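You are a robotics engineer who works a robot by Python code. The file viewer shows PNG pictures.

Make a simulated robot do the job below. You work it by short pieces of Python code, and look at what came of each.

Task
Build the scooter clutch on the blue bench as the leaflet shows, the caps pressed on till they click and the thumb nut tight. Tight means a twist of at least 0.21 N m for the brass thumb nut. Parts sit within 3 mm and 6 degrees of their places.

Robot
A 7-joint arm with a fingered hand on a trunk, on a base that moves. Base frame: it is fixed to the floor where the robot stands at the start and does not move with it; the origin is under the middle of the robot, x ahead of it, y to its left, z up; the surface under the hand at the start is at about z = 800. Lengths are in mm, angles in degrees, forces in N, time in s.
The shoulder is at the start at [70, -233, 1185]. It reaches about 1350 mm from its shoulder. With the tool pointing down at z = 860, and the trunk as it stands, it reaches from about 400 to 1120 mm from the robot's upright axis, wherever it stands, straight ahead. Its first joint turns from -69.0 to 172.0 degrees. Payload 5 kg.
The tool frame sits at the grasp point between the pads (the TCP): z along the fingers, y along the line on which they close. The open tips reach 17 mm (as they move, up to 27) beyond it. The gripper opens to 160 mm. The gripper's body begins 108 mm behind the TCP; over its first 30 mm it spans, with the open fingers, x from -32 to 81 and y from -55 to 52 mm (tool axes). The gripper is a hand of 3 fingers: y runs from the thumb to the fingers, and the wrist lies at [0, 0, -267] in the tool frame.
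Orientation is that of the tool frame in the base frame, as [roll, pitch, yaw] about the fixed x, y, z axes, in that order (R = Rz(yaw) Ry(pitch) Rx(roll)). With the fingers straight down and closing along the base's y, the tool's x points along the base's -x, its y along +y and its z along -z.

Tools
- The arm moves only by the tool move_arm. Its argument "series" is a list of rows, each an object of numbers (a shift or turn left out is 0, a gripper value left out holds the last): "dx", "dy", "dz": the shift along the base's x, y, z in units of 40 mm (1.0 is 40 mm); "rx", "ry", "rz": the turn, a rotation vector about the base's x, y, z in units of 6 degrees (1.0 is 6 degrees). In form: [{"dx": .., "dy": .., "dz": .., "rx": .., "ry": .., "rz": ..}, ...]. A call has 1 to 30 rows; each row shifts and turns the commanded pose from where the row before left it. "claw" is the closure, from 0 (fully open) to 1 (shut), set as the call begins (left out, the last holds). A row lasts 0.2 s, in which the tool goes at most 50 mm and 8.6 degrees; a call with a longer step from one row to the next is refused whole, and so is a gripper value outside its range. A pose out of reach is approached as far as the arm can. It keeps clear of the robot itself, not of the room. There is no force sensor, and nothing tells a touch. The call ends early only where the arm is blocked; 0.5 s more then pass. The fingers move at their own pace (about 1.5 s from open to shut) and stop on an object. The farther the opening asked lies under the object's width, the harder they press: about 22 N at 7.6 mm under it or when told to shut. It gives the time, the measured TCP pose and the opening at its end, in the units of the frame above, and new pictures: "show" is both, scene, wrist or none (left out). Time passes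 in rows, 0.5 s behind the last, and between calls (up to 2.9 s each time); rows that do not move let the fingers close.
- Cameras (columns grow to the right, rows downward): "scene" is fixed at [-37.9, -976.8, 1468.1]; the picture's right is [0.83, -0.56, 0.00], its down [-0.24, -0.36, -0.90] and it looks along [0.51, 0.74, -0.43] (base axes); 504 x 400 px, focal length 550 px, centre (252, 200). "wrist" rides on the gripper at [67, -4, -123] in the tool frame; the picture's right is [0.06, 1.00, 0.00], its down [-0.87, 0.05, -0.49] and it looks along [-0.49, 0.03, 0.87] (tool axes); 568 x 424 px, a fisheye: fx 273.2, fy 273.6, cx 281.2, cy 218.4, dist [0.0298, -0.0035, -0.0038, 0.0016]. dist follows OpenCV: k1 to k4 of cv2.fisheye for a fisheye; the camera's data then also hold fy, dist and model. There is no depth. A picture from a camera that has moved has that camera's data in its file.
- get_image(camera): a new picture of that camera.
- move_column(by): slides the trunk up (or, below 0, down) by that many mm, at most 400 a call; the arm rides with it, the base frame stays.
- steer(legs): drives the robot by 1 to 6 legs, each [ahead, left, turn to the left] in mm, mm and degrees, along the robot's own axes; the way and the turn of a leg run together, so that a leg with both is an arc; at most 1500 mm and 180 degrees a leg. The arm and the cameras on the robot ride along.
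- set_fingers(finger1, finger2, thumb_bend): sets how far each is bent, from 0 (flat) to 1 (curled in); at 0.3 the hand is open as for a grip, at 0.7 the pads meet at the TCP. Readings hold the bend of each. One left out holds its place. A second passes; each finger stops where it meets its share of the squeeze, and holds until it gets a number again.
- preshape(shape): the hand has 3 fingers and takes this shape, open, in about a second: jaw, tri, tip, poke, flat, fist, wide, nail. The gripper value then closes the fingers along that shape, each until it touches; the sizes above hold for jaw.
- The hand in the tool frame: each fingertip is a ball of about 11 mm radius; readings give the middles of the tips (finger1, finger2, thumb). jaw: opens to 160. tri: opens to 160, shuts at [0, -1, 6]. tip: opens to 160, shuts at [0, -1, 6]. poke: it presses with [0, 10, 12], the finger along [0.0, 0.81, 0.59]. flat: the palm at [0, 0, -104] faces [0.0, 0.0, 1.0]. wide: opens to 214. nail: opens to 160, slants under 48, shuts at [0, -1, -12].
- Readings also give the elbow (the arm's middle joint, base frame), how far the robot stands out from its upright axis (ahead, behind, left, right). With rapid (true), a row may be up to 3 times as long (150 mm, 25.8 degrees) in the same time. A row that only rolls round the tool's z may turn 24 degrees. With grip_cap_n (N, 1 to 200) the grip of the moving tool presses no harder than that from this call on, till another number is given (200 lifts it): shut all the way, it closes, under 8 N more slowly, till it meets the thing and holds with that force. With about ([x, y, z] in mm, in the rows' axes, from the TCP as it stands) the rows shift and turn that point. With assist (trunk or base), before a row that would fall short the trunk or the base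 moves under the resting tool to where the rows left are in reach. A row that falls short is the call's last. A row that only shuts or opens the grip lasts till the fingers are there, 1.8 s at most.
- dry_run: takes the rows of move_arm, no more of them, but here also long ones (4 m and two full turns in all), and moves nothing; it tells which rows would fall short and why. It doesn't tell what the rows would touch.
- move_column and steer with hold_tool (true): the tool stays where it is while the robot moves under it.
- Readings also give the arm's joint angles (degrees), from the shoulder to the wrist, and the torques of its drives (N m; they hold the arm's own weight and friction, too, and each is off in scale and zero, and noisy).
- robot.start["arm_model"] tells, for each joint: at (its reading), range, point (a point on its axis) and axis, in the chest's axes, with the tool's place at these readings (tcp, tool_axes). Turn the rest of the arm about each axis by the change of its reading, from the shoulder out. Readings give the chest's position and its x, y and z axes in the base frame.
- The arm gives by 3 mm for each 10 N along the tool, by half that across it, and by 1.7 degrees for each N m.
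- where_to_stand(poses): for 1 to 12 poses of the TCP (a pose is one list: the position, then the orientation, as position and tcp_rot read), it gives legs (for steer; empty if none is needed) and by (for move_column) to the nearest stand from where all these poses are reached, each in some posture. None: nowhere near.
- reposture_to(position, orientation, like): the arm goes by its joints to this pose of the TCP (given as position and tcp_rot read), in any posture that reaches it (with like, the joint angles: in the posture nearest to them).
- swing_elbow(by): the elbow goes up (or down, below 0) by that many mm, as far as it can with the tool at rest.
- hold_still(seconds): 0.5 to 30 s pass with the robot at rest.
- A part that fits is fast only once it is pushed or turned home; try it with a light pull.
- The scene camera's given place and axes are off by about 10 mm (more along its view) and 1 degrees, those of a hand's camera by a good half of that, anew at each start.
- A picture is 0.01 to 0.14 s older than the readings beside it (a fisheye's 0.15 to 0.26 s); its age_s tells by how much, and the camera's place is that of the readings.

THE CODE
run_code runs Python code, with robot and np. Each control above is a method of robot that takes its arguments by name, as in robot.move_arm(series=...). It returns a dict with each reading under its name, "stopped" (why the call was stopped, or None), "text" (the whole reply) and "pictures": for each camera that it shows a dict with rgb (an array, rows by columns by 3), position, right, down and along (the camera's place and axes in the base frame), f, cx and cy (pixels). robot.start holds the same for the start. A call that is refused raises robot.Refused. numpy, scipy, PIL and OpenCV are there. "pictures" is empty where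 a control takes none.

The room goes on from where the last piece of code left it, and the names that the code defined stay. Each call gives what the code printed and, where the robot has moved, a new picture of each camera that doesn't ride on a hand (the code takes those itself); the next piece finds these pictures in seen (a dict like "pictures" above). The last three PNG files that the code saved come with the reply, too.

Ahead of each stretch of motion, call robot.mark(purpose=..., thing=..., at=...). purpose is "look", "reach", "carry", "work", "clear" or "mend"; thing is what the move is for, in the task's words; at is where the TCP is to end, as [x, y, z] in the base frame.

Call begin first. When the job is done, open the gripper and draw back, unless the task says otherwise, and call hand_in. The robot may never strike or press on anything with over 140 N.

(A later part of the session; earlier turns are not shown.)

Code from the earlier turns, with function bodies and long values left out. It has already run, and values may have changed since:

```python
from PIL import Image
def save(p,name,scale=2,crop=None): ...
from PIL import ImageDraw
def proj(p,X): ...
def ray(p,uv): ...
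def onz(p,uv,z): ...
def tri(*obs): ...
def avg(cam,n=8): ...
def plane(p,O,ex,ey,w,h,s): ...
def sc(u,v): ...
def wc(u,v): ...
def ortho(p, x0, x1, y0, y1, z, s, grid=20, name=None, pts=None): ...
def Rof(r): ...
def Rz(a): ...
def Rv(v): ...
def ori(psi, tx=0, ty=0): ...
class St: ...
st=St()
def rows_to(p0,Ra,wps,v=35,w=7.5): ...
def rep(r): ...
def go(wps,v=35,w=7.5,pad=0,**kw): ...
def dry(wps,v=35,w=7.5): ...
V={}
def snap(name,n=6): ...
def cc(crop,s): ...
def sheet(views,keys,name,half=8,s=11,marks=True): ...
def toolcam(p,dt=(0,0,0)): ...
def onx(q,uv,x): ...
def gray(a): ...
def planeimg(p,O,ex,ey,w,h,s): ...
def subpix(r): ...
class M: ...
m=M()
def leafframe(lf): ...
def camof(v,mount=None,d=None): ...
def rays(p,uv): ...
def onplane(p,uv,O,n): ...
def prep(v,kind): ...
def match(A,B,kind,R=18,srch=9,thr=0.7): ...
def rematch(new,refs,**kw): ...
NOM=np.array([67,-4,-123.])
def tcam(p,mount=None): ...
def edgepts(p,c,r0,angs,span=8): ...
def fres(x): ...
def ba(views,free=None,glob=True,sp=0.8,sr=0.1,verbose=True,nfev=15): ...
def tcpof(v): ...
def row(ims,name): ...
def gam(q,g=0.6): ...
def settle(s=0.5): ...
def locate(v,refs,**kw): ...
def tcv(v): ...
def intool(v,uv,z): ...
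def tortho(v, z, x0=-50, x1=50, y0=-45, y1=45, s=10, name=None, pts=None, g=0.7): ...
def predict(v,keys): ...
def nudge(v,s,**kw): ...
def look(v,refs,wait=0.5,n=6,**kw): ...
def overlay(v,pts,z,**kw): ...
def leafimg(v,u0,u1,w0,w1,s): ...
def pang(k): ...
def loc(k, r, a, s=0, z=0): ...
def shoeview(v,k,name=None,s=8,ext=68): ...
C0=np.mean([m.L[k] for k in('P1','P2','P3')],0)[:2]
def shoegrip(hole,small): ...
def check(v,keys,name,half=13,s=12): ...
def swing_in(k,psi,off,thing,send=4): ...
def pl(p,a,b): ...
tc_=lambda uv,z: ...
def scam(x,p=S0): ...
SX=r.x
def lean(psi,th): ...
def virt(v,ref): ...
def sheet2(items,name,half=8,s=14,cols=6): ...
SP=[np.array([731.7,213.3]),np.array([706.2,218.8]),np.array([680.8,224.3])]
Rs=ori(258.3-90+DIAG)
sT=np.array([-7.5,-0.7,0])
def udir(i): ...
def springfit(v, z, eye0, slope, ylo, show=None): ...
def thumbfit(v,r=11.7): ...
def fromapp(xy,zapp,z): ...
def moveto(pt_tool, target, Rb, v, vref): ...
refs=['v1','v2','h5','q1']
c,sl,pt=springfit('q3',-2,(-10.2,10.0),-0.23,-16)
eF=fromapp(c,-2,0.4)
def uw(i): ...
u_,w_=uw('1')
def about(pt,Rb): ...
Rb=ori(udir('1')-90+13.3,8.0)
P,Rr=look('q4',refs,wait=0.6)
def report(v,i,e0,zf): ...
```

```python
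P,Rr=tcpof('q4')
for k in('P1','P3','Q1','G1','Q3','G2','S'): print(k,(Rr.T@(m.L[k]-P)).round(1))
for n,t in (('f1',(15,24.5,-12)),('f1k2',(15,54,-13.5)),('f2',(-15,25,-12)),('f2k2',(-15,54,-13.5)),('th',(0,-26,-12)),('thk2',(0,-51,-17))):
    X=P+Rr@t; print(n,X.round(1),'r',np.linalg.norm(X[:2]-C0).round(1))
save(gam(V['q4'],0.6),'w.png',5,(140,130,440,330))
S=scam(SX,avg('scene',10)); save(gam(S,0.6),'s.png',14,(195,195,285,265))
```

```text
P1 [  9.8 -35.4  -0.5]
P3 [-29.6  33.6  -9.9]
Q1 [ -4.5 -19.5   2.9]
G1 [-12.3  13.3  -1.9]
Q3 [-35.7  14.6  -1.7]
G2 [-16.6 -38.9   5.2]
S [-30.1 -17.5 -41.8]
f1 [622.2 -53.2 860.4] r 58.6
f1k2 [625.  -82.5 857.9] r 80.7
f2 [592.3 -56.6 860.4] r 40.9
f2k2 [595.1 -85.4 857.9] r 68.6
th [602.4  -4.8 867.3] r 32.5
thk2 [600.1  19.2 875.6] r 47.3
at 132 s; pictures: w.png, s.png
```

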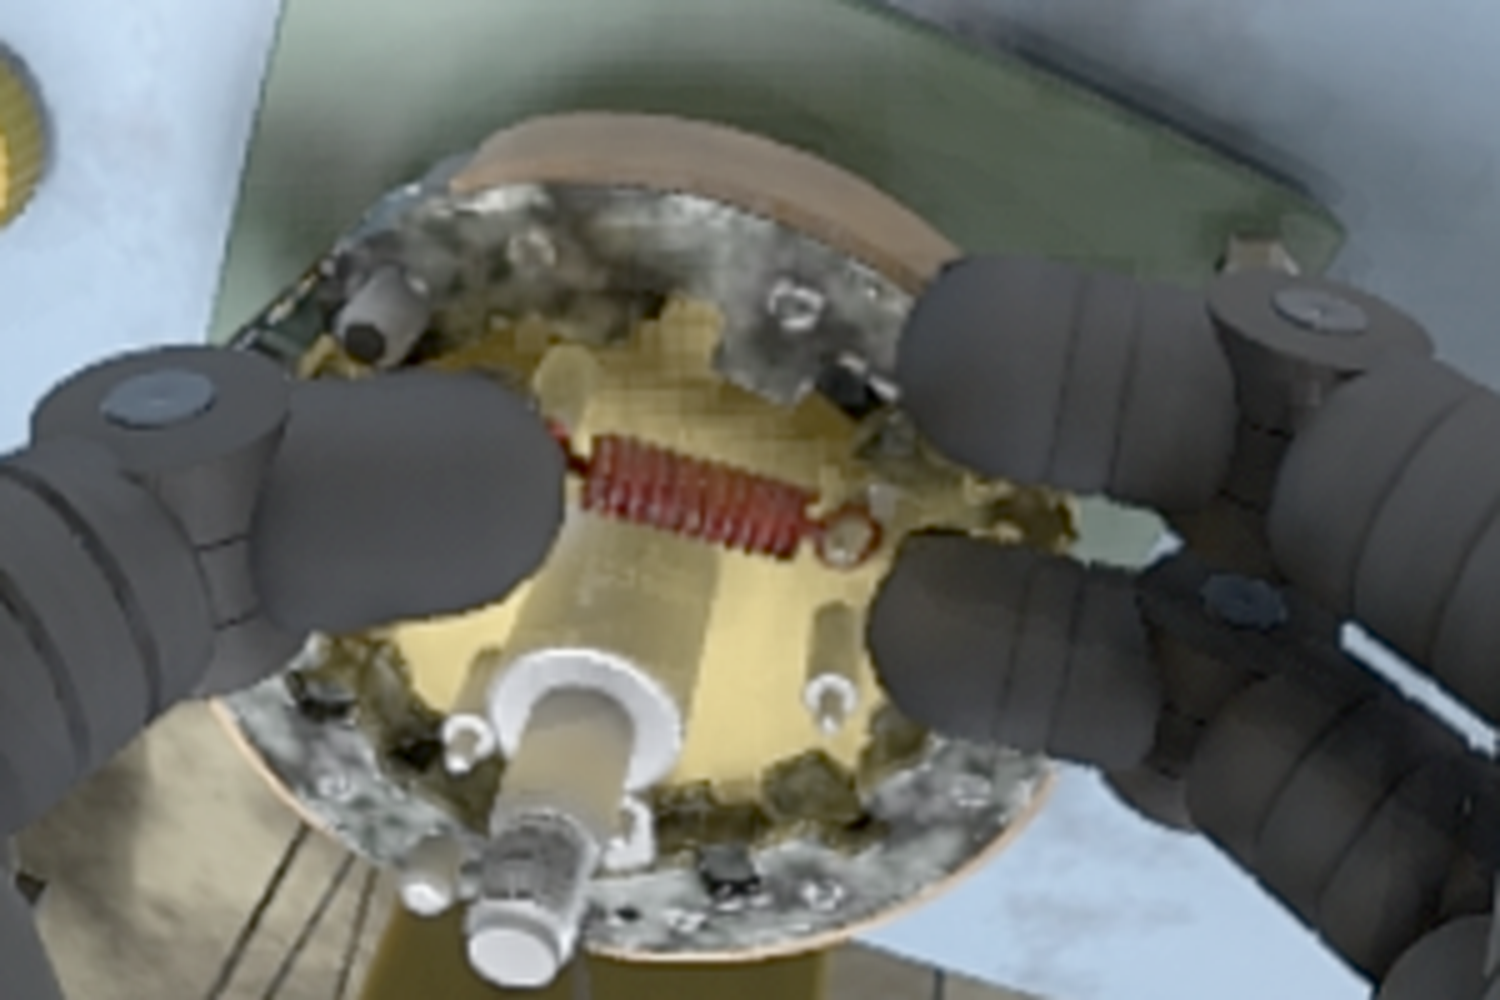

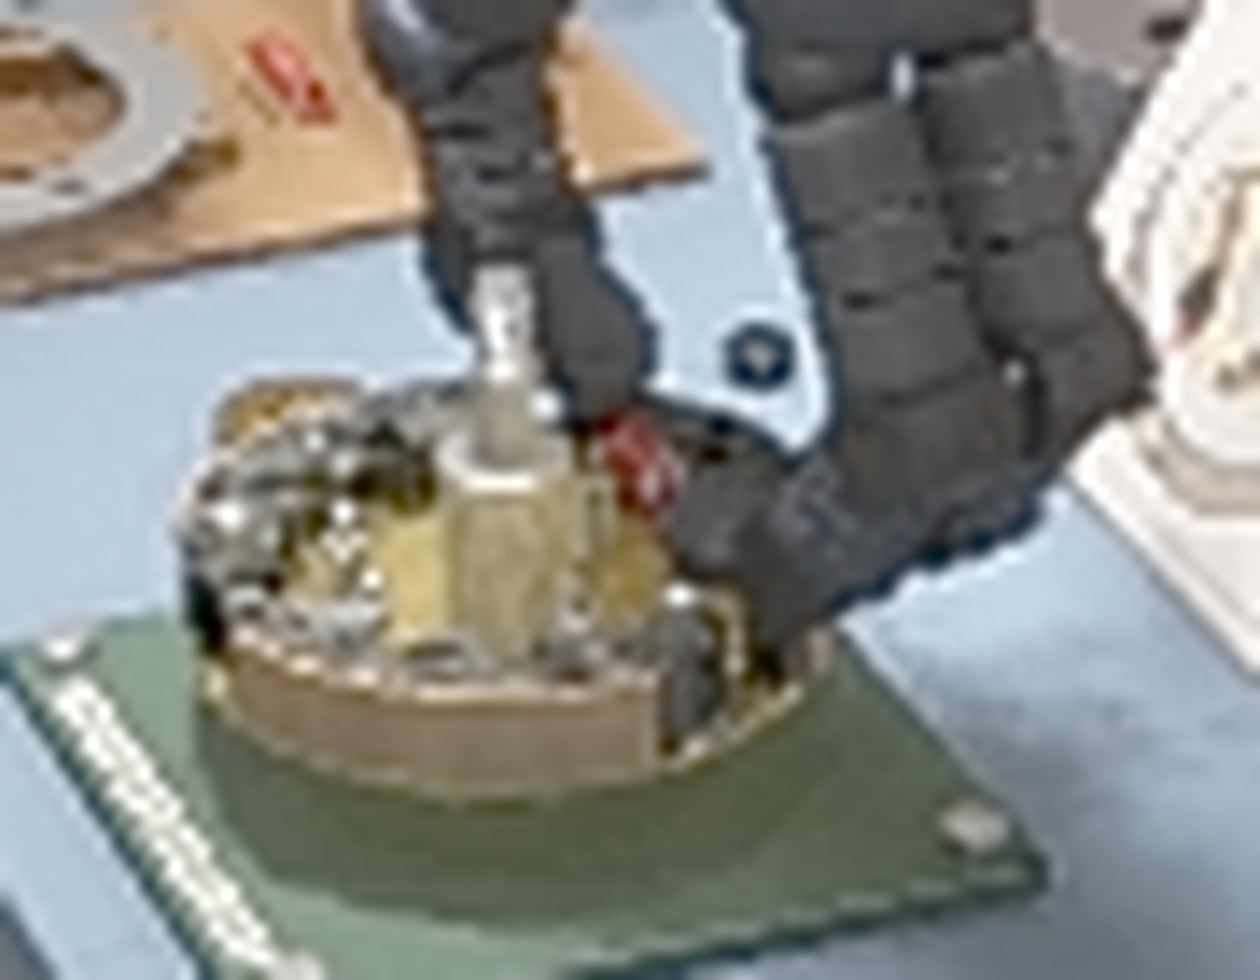

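```python
eH=np.array([-3.8,-19.5,0.5]); Rb=ori(udir('1')-90+13.3,5.8)
go((about(eH,Rb),Rb),w=1.2)
P,Rr=look('q5',refs,wait=0.6)
report('q5','1',(-9.6,13.9),2.0)
overlay('q5',[(m.L['G1'],0.8),(m.L['Q1'],0.8)],-2,x0=-30,x1=15,y0=-35,y1=30,s=18,g=0.6,name='a.png')
```

```text
t 133.0 pos [604.4 -29.  852.3] err [0.3 2.2 1.5] roterr [ 0.1   0.01 -0.22] gap 28.2 stop None
   j [121.4, 22.4, -126.6, 124.1, -49.4, 11.5, -88.4] tq [51.75, -6.77, 9.66, -7.58, -0.41, -0.68, 0.26] tips [[14.3, 24.7, -11.8], [-14.5, 23.7, -11.2], [-0.6, -25.9, -12.7]]
t 133.7 pos [604.4 -29.1 852.4] err [0.3 2.1 1.6] roterr [ 0.1   0.01 -0.22] gap 27.3 stop None
   j [121.4, 22.4, -126.6, 124.1, -49.4, 11.5, -88.4] tq [52.0, -6.13, 11.01, -8.45, -0.11, -0.92, 0.17] tips [[16.4, 23.5, -11.9], [-14.5, 23.7, -11.2], [-0.2, -25.6, -12.8]]
{('q5', 'v1', 't'): 11, ('q5', 'v2', 't'): 12, ('q5', 'h5', 't'): 8, ('q5', 'q1', 't'): 17, ('q5', 'v1', 'l'): 1, ('q5', 'v2', 'l'): 1, ('q5', 'q1', 'l'): 1}
q5 d [ 0.3   0.66 -1.49  0.01  0.07  0.12] sd [0.16 0.11 0.08 0.03 0.05 0.02] | tcp-cmd [-0.23  2.45  0.45] [-0.1   0.19 -0.16]
{'q5-v1t': (11, 0.22), 'q5-v2t': (12, 0.13), 'q5-h5t': (8, 0.11), 'q5-q1t': (17, 0.11), 'q5-v1l': (1, 0.1), 'q5-v2l': (1, 0.12), 'q5-q1l': (1, 0.12)}
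q5 eye [-9.41 15.  ] slopes -0.231 -0.255 axis at eye -9.47 width 9.28 pitch_y 1.9324 pitch 1.9886
q5 thumb [-24.23 -11.5 ] 0.22 [ -0.2 -25.6 -12.8]
free eye - peg (u,w,z) [ 1.8  -0.12 -4.26] held eye - post [1.12 1.18 0.93] held eye - thumb [-2.87  6.05 12.  ]
at 134 s; pictures: scene, a.png
```

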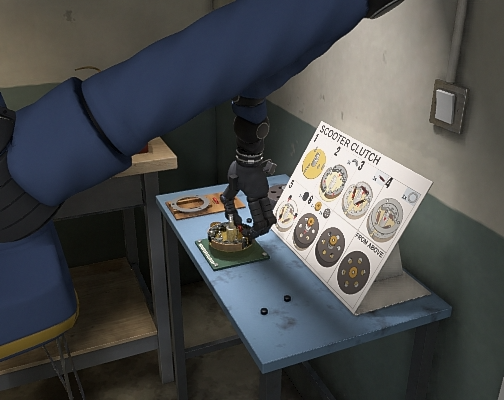

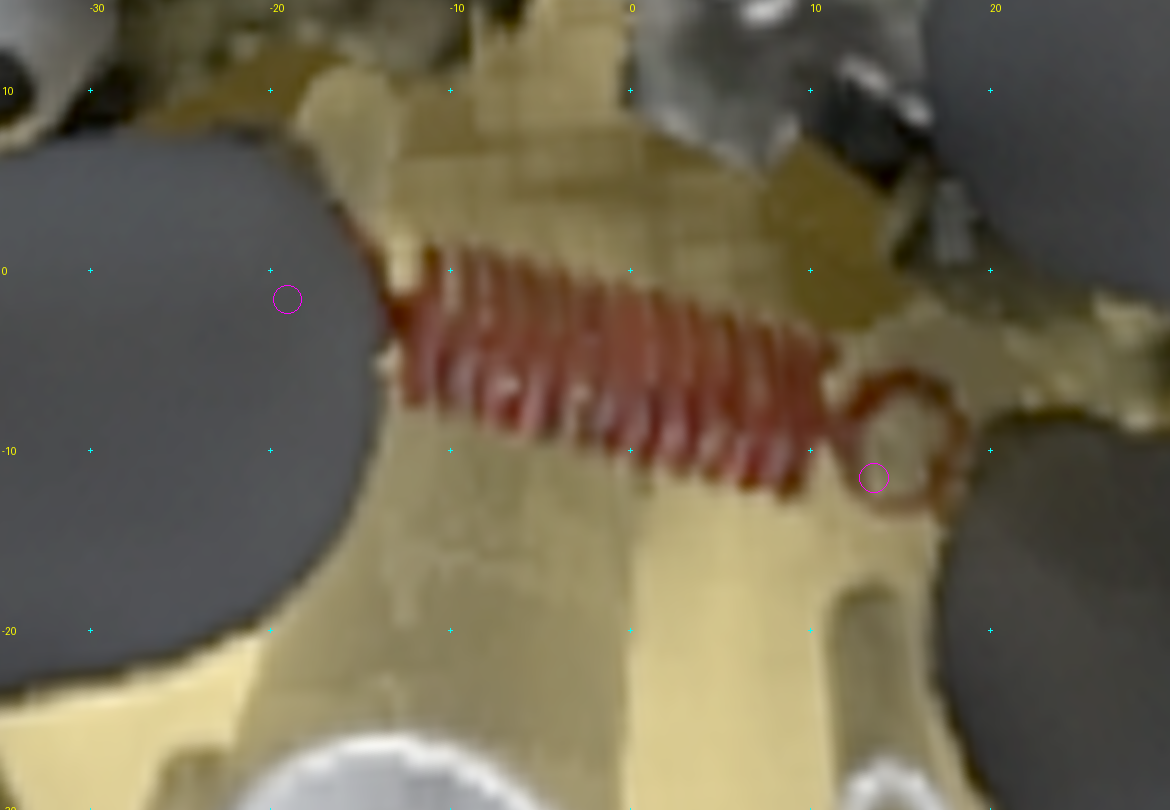

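```python
import inspect
P,Rr=tcpof('q5'); print(P, np.round(Rr,3))
save(V['q5'],'a.png',2)
overlay('q5',[(m.L['Q1'],1.5),(m.L['G1'],1.5),(m.L['P1'],3.2)],-2,x0=-35,x1=25,y0=-45,y1=35,s=14,name='b.png')
print(V['q5']['tips'],V['q5']['tq'])
for k in ['Q1','G1','P1','S']: print(k,(Rr.T@(m.L[k]-P)).round(2))
```

```text
[603.90191769 -28.71205434 851.25272824] [[ 0.995  0.094 -0.013]
 [ 0.095 -0.991  0.099]
 [-0.003 -0.1   -0.995]]
[[ 16.4  23.5 -11.9]
 [-14.5  23.7 -11.2]
 [ -0.2 -25.6 -12.8]] [52.0, -6.13, 11.01, -8.45, -0.11, -0.92, 0.17]
Q1 [ -3.75 -19.44   1.56]
G1 [-11.51  13.57  -2.07]
P1 [ 10.55 -35.23  -2.44]
S [-29.4  -15.8  -43.02]
at 134 s; pictures: a.png, b.png
```

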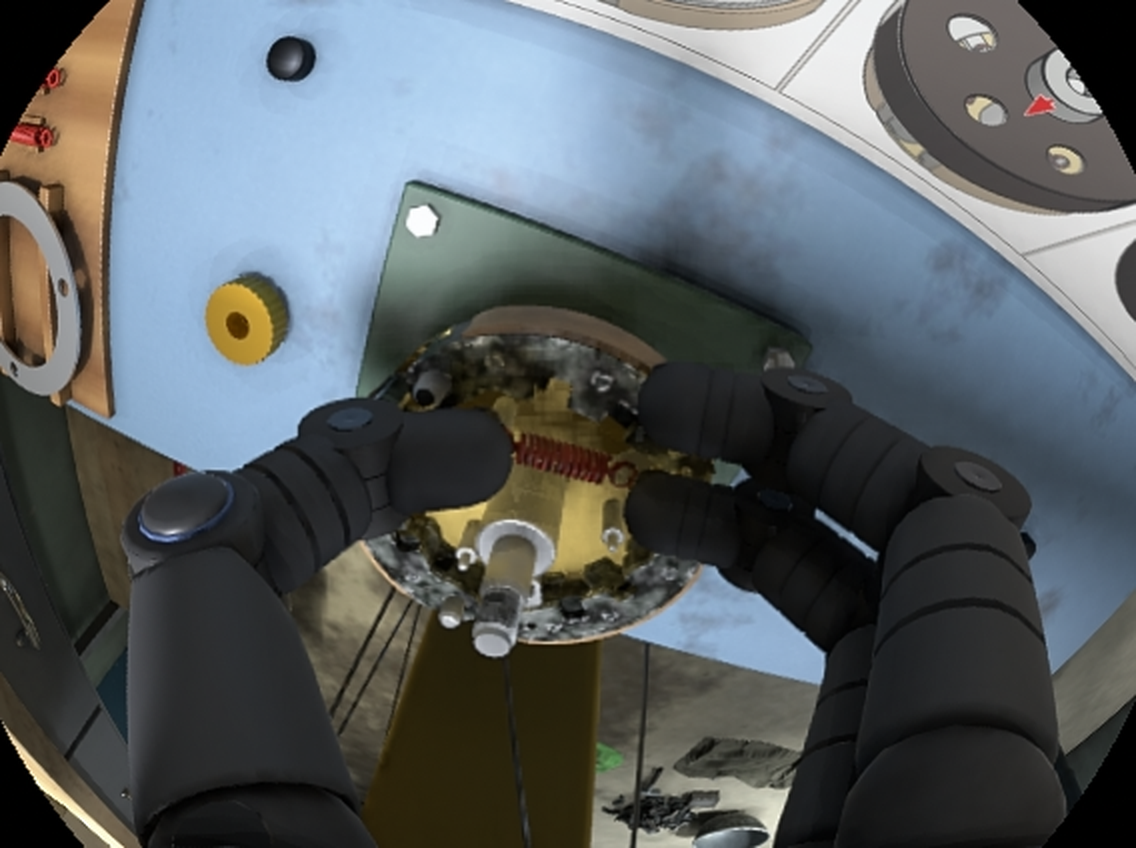

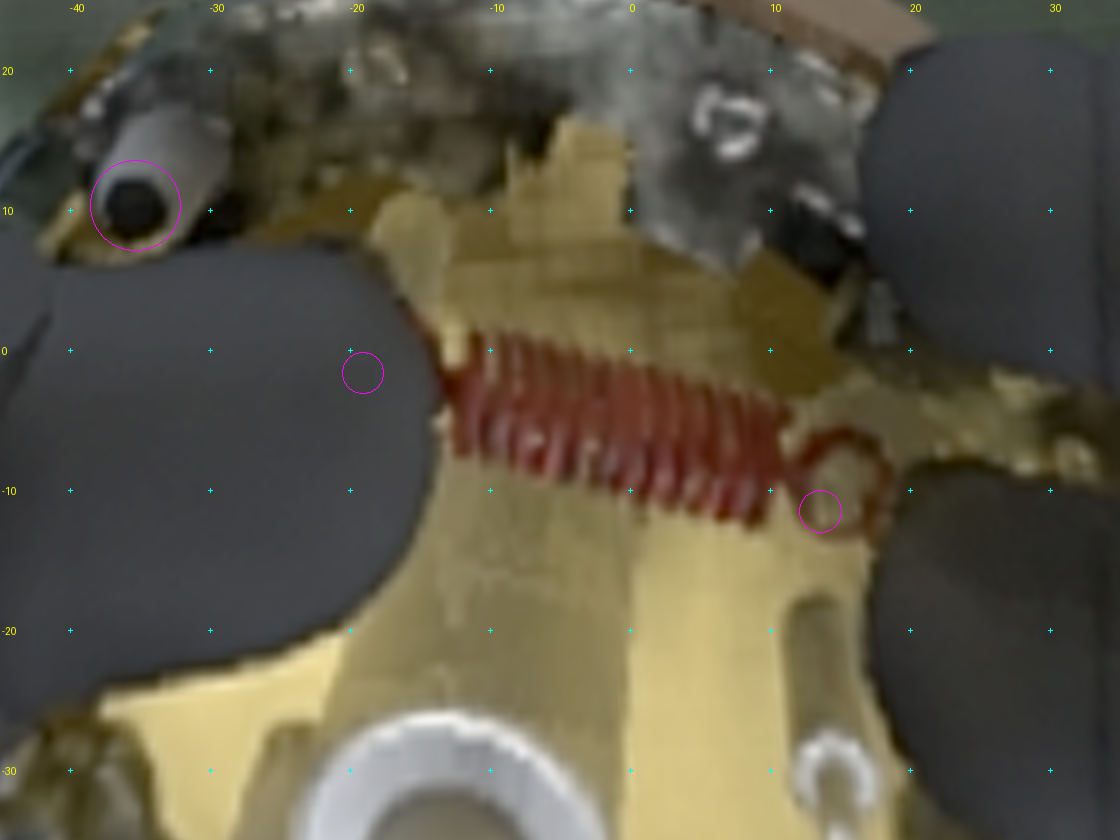

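```python
robot.mark(purpose='clear',thing='spring 1',at=[float(x) for x in st.p])
r=robot.move_arm(series=[{'dx':0.0}]*4,claw=1-42/160,grip_cap_n=3); rep(r)
look('q6',refs)
save(V['q6'],'a.png',2)
overlay('q6',[(m.L['Q1'],1.5),(m.L['G1'],1.5),(m.L['P1'],3.2)],-2,x0=-35,x1=25,y0=-45,y1=35,s=14,name='b.png')
```

```text
t 135.4 pos [604.2 -28.8 851.5] err [0.1 2.4 0.7] roterr [ 0.    0.   -0.22] gap 42.1 stop None
   j [121.5, 22.4, -126.6, 124.1, -49.5, 11.6, -88.3] tq [51.99, -8.19, 11.05, -7.55, 0.33, -0.99, 0.03] tips [[14.7, 32.0, -11.3], [-14.5, 32.6, -11.8], [0.2, -33.4, -12.6]]
t 135.9 pos [604.2 -28.8 851.7] err [0.1 2.4 0.9] roterr [-0.22  0.18 -0.22] gap 41.1 stop None
   j [121.5, 22.3, -126.6, 124.0, -49.6, 11.7, -88.4] tq [50.62, -8.61, 10.86, -9.36, 0.46, -1.08, 0.45] tips [[14.7, 30.5, -11.0], [-15.5, 32.2, -11.1], [0.2, -33.4, -12.6]]
{('q6', 'v1', 't'): 11, ('q6', 'v2', 't'): 14, ('q6', 'h5', 't'): 8, ('q6', 'q1', 't'): 20, ('q6', 'v1', 'l'): 1, ('q6', 'v2', 'l'): 1, ('q6', 'q1', 'l'): 1}
q6 d [-0.4   0.    0.82 -0.06  0.05  0.14] sd [0.16 0.1  0.09 0.03 0.05 0.02] | tcp-cmd [-0.2   1.6   1.31] [-0.28  0.22 -0.15]
{'q6-v1t': (11, 0.17), 'q6-v2t': (14, 0.2), 'q6-h5t': (8, 0.11), 'q6-q1t': (20, 0.12), 'q6-v1l': (1, 0.07), 'q6-v2l': (1, 0.07), 'q6-q1l': (1, 0.07)}
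at 136 s; pictures: scene, a.png, b.png
```

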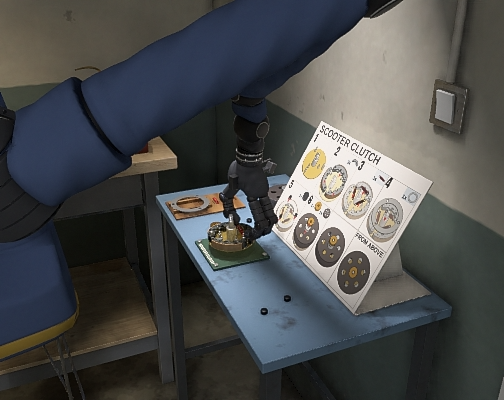

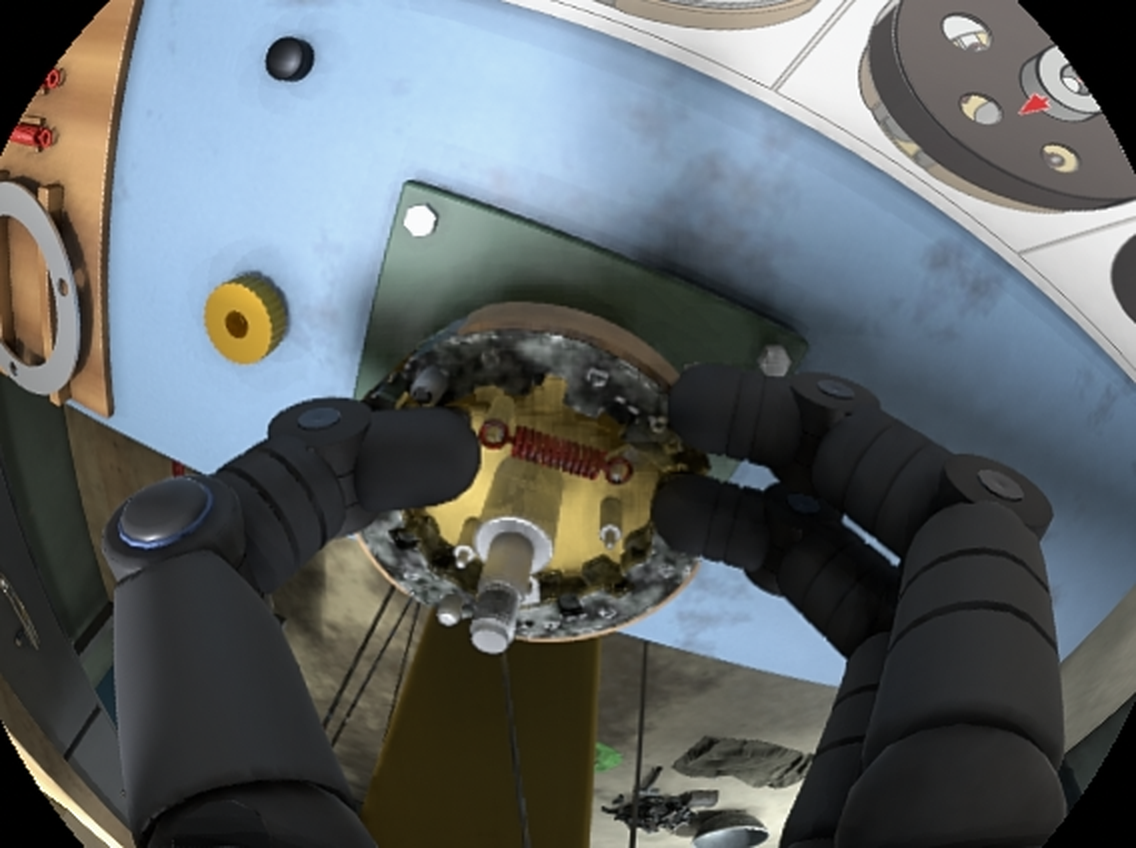

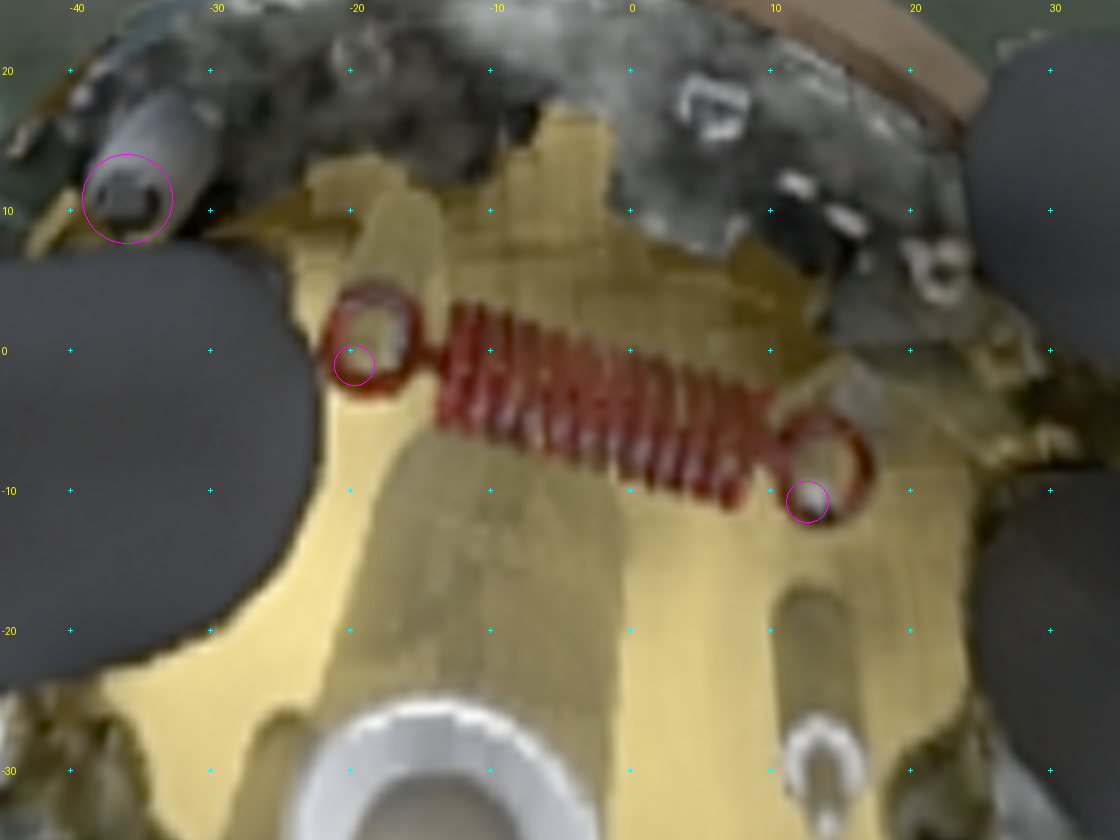

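```python
c=camof('q6')
im=ortho(gam(c),578,618,-56,2,846.6,18,10); d=ImageDraw.Draw(im)
for k in ['Q1','G1']:
    for X,r,col in ((np.r_[m.L[k][:2],846.6],3.95,(0,255,0)),(onz(c,proj(c,m.L[k]),846.6),1,(255,0,255))):
        u,w=(2-X[1])*18,(618-X[0])*18; d.ellipse([u-r*18,w-r*18,u+r*18,w+r*18],outline=col)
im.save('a.png')
shoeview('q6',['P1','P2','P3'],'b.png')
print(V['q6']['tips'])
```

```text
[[ 14.7  30.5 -11. ]
 [-15.5  32.2 -11.1]
 [  0.2 -33.4 -12.6]]
at 136 s; pictures: a.png, b.png
```

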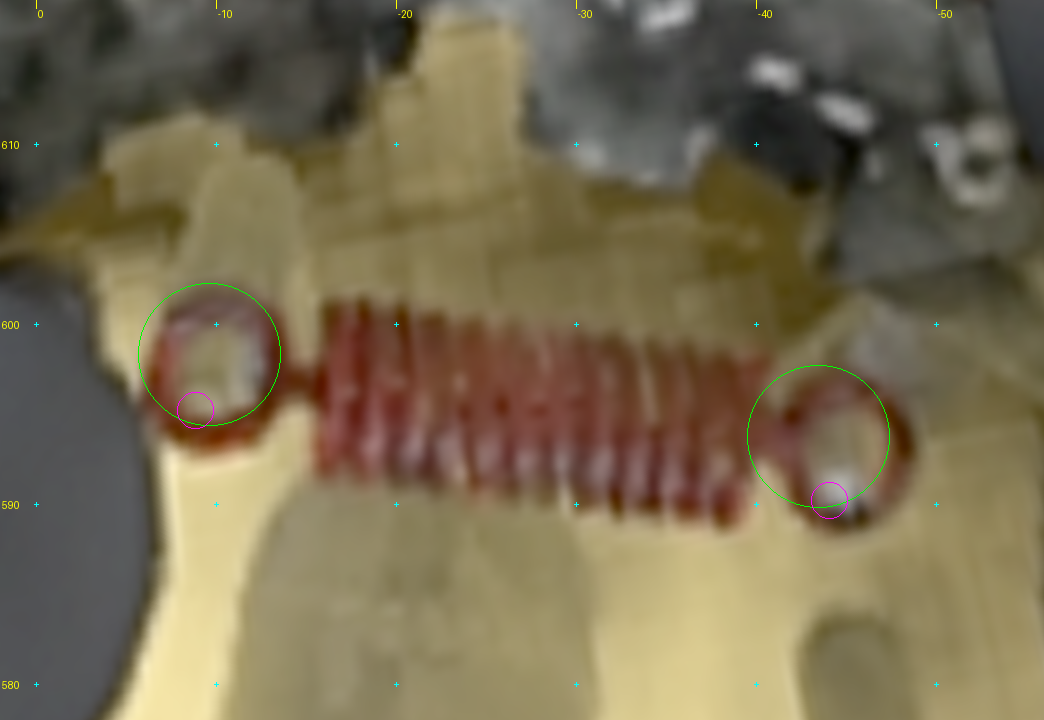

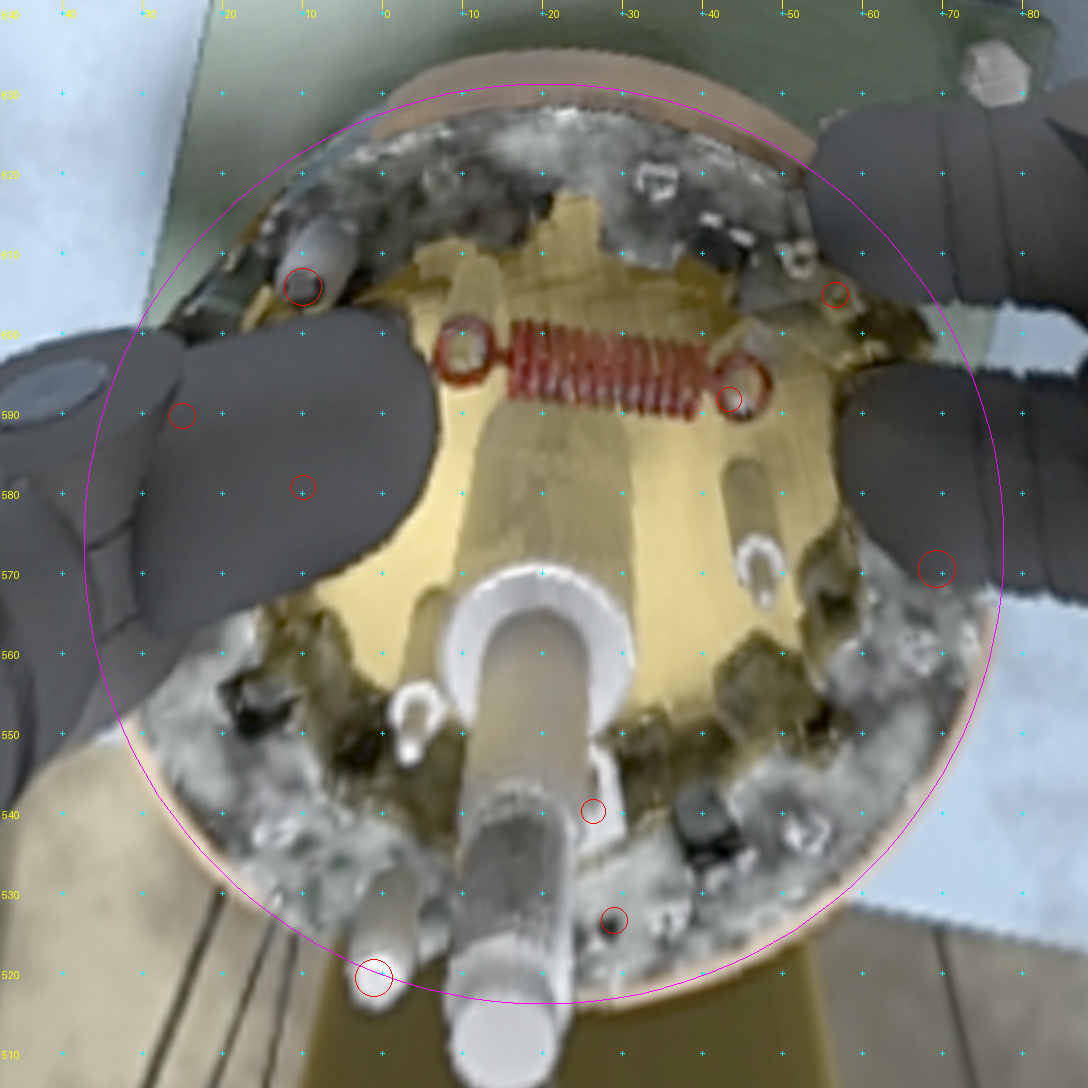

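```python
print(SP,sT)
for v in ['n1','p1','p2','p3','p4','p5','p6','p7a','p7','p8','p9','q1','q2','q3','q4','q5']:
    try: P,Rr=tcpof(v); print(v,'cp',V[v]['cp'].round(1),'P',P.round(1),'tips',V[v]['tips'].round(1).tolist(),V[v]['tq'][:4])
    except Exception as e: print(v,e)
ims=[tortho(v,-2,x0=-45,x1=30,y0=-45,y1=45,s=6) for v in ['p1','p2','p3','p4','p5','p6','p7','p8','p9']]
W,H=ims[0].size; o=Image.new('RGB',(W*3,H*3))
for i,im in enumerate(ims): o.paste(im,((i%3)*W,(i//3)*H))
o.save('a.png')
```

```text
[array([731.7, 213.3]), array([706.2, 218.8]), array([680.8, 224.3])] [-7.5 -0.7  0. ]
n1 cp [715. 190. 885.] P [716.9 191.3 882.2] tips [[15.3, 19.2, -12.3], [-15.2, 20.2, -11.7], [0.2, -20.8, -12.7]] [64.97, 5.83, 13.19, -13.07]
p1 cp [738.2 212.9 821. ] P [737.4 216.7 822. ] tips [[14.7, 31.2, -12.0], [-15.8, 31.0, -11.7], [0.1, -33.3, -13.4]] [67.38, 8.53, 9.93, -12.76]
p2 cp [740.  209.4 804. ] P [738.9 210.9 803.4] tips [[14.7, 31.2, -12.0], [-15.8, 31.0, -11.7], [0.1, -33.3, -13.4]] [65.92, 1.64, 11.38, -12.86]
p3 cp [740.  209.4 804. ] P [739.1 211.1 804.5] tips [[14.8, 8.0, -13.4], [-15.6, 26.8, -12.0], [0.0, -26.6, -14.1]] [62.66, 4.32, 9.01, -10.98]
p4 cp [740.  209.4 813. ] P [739.9 211.1 811.5] tips [[15.2, 3.7, -12.7], [-14.7, 24.9, -10.4], [0.3, -21.6, -13.0]] [66.18, 4.66, 12.34, -13.19]
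p5 cp [740.  209.4 813. ] P [739.7 211.1 811.4] tips [[15.2, 3.7, -12.7], [-14.7, 24.9, -10.4], [0.3, -21.6, -13.0]] [66.95, 5.36, 10.75, -13.02]
p6 cp [740.  209.4 813. ] P [739.9 211.3 811.3] tips [[14.9, 4.4, -11.9], [-14.7, 24.9, -10.4], [0.3, -21.6, -13.0]] [67.03, 5.33, 11.76, -13.32]
p7a cp [740.  209.4 813. ] P [740.4 210.4 811.8] tips [[14.9, 4.4, -11.9], [-14.7, 24.9, -10.4], [0.3, -21.6, -13.0]] [67.03, 5.33, 11.76, -13.32]
p7 cp [740.  209.4 813. ] P [739.9 211.3 811. ] tips [[14.2, 25.1, -12.2], [-15.0, 25.1, -11.7], [0.2, -28.0, -13.0]] [66.45, 3.8, 12.73, -12.49]
p8 cp [740.  209.4 827. ] P [740.4 211.  825.9] tips [[14.2, 25.1, -12.2], [-15.0, 25.1, -11.7], [-0.4, -28.7, -13.7]] [66.44, 5.49, 12.62, -11.63]
p9 cp [740.  209.4 827. ] P [740.5 210.9 826. ] tips [[14.2, 25.1, -12.2], [-15.0, 25.1, -11.7], [-0.3, -28.9, -12.4]] [66.25, 5.93, 11.92, -13.66]
q1 cp [603.8 -33.1 860.9] P [605.2 -31.3 860.7] tips [[14.2, 25.1, -12.2], [-15.0, 25.1, -11.7], [0.4, -28.6, -12.9]] [57.27, -7.46, 12.97, -9.89]
q2 cp [603.5 -33.5 855.8] P [604.2 -31.6 856.6] tips [[14.2, 25.1, -12.2], [-15.0, 25.1, -11.7], [0.3, -29.0, -11.9]] [55.31, -9.89, 13.34, -8.21]
q3 cp [603.7 -34.1 850.6] P [605.1 -32.  851.9] tips [[14.0, 24.5, -12.5], [-15.0, 24.0, -12.4], [-0.3, -29.4, -12.5]] [53.08, -9.92, 11.54, -8.11]
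q4 cp [604.1 -31.1 850.1] P [604.7 -28.8 851.9] tips [[14.3, 24.7, -11.8], [-14.7, 25.1, -12.1], [-0.2, -27.0, -12.9]] [52.0, -8.76, 9.52, -8.0]
q5 cp [604.1 -31.2 850.8] P [603.9 -28.7 851.3] tips [[16.4, 23.5, -11.9], [-14.5, 23.7, -11.2], [-0.2, -25.6, -12.8]] [52.0, -6.13, 11.01, -8.45]
at 136 s; pictures: a.png
```

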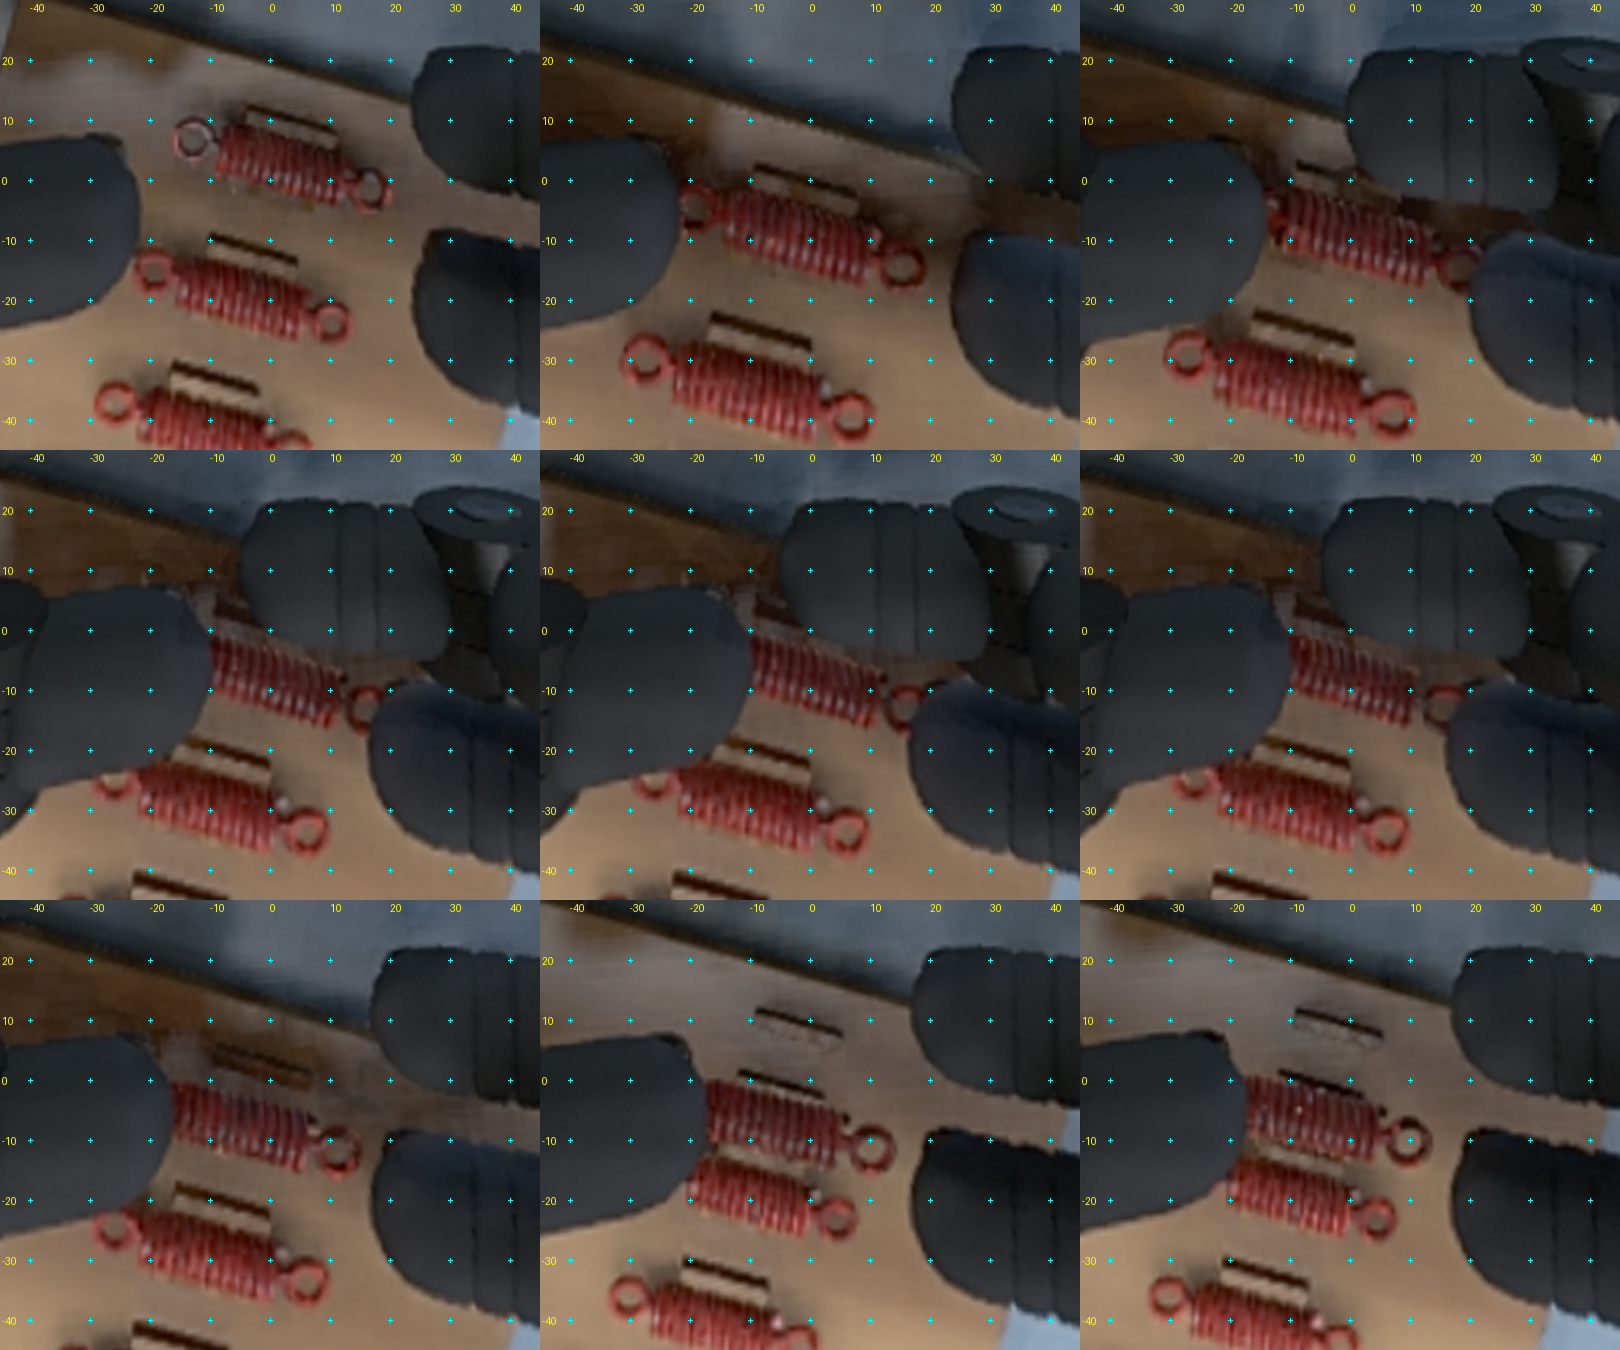

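```python
dS=np.r_[SP[1]-SP[0],0]
tgt2=tcpof('p2')[0]+dS
hov=np.r_[V['p2']['cp'][:2]+dS[:2]+[0.5,-1.0],819]
robot.mark(purpose='clear',thing='spring 1',at=[float(st.p[0]),float(st.p[1]),880.0])
go((np.r_[st.p[:2]+[1,0],878],st.R),v=18,claw=0.744,grip_cap_n=5)
robot.mark(purpose='reach',thing='spring 2',at=[float(x) for x in tgt2])
go([(np.r_[hov[:2]*0.85+st.p[:2]*0.15,862],Rs),(np.r_[hov[:2],835],Rs),(hov,Rs)],v=35)
refsB=['v0','s1','p1','p2','p8','n1']
look('r1',refsB)
P,Rr=tcpof('r1'); print('to go',(tgt2-P).round(2))
save(V['r1'],'a.png',2)
def sprview(v,name,z=809):
    c=camof(v); im=ortho(gam(c),665,745,185,250,z,12,10); d=ImageDraw.Draw(im); us=np.array([np.cos(np.radians(258.3)),np.sin(np.radians(258.3))])
    for s in SP:
        for sg in(1,-1):
            X=s+sg*17.3*us; u,w=(250-X[1])*12,(745-X[0])*12; d.ellipse([u-47,w-47,u+47,w+47],outline=(0,255,0))
    im.save(name)
sprview('r1','b.png')
```

```text
t 136.9 pos [607.5 -29.5 878.6] err [2.4 1.7 0.6] roterr [ 0.11 -0.09 -0.12] gap 40.6 stop None
   j [123.7, 22.9, -126.0, 124.0, -49.7, 14.1, -88.4] tq [54.29, -6.24, 10.2, -9.53, 0.06, -0.87, 0.18] tips [[15.6, 30.0, -12.1], [-15.0, 30.5, -10.8], [0.2, -33.4, -12.6]]
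t 139.3 pos [715.3 215.5 819.8] err [0.3 1.6 0.8] roterr [ 0.1   0.01 -0.3 ] gap 40.6 stop None
   j [114.3, -5.9, -123.5, 91.6, -53.4, 23.0, -86.3] tq [63.38, 5.09, 11.72, -11.29, -0.13, -0.9, 0.41] tips [[15.6, 30.0, -12.1], [-15.0, 30.5, -10.8], [0.2, -33.4, -12.6]]
t 139.8 pos [715.1 215.6 819.8] err [0.1 1.7 0.8] roterr [ 0.11 -0.09 -0.3 ] gap 40.6 stop None
   j [114.3, -5.8, -123.4, 91.6, -53.3, 22.8, -86.3] tq [66.02, 4.76, 12.33, -10.9, -0.19, -1.19, 0.36] tips [[15.6, 30.0, -12.1], [-15.0, 30.5, -10.8], [0.2, -33.4, -12.6]]
{('r1', 'v0', 't'): 10, ('r1', 's1', 't'): 2, ('r1', 'p1', 't'): 2, ('r1', 'p2', 't'): 2, ('r1', 'p8', 't'): 4, ('r1', 'n1', 't'): 6}
r1 d [-1.29  0.43 -0.89  0.02  0.1   0.03] sd [0.21 0.19 0.13 0.05 0.09 0.02] | tcp-cmd [-1.4   1.34 -0.14] [ 0.1   0.06 -0.2 ]
{'r1-v0t': (10, 0.1), 'r1-s1t': (2, 0.28), 'r1-p1t': (2, 0.34), 'r1-p2t': (2, 0.07), 'r1-p8t': (4, 0.24), 'r1-n1t': (6, 0.18)}
to go [ -0.22   1.16 -15.5 ]
at 140 s; pictures: scene, a.png, b.png
```

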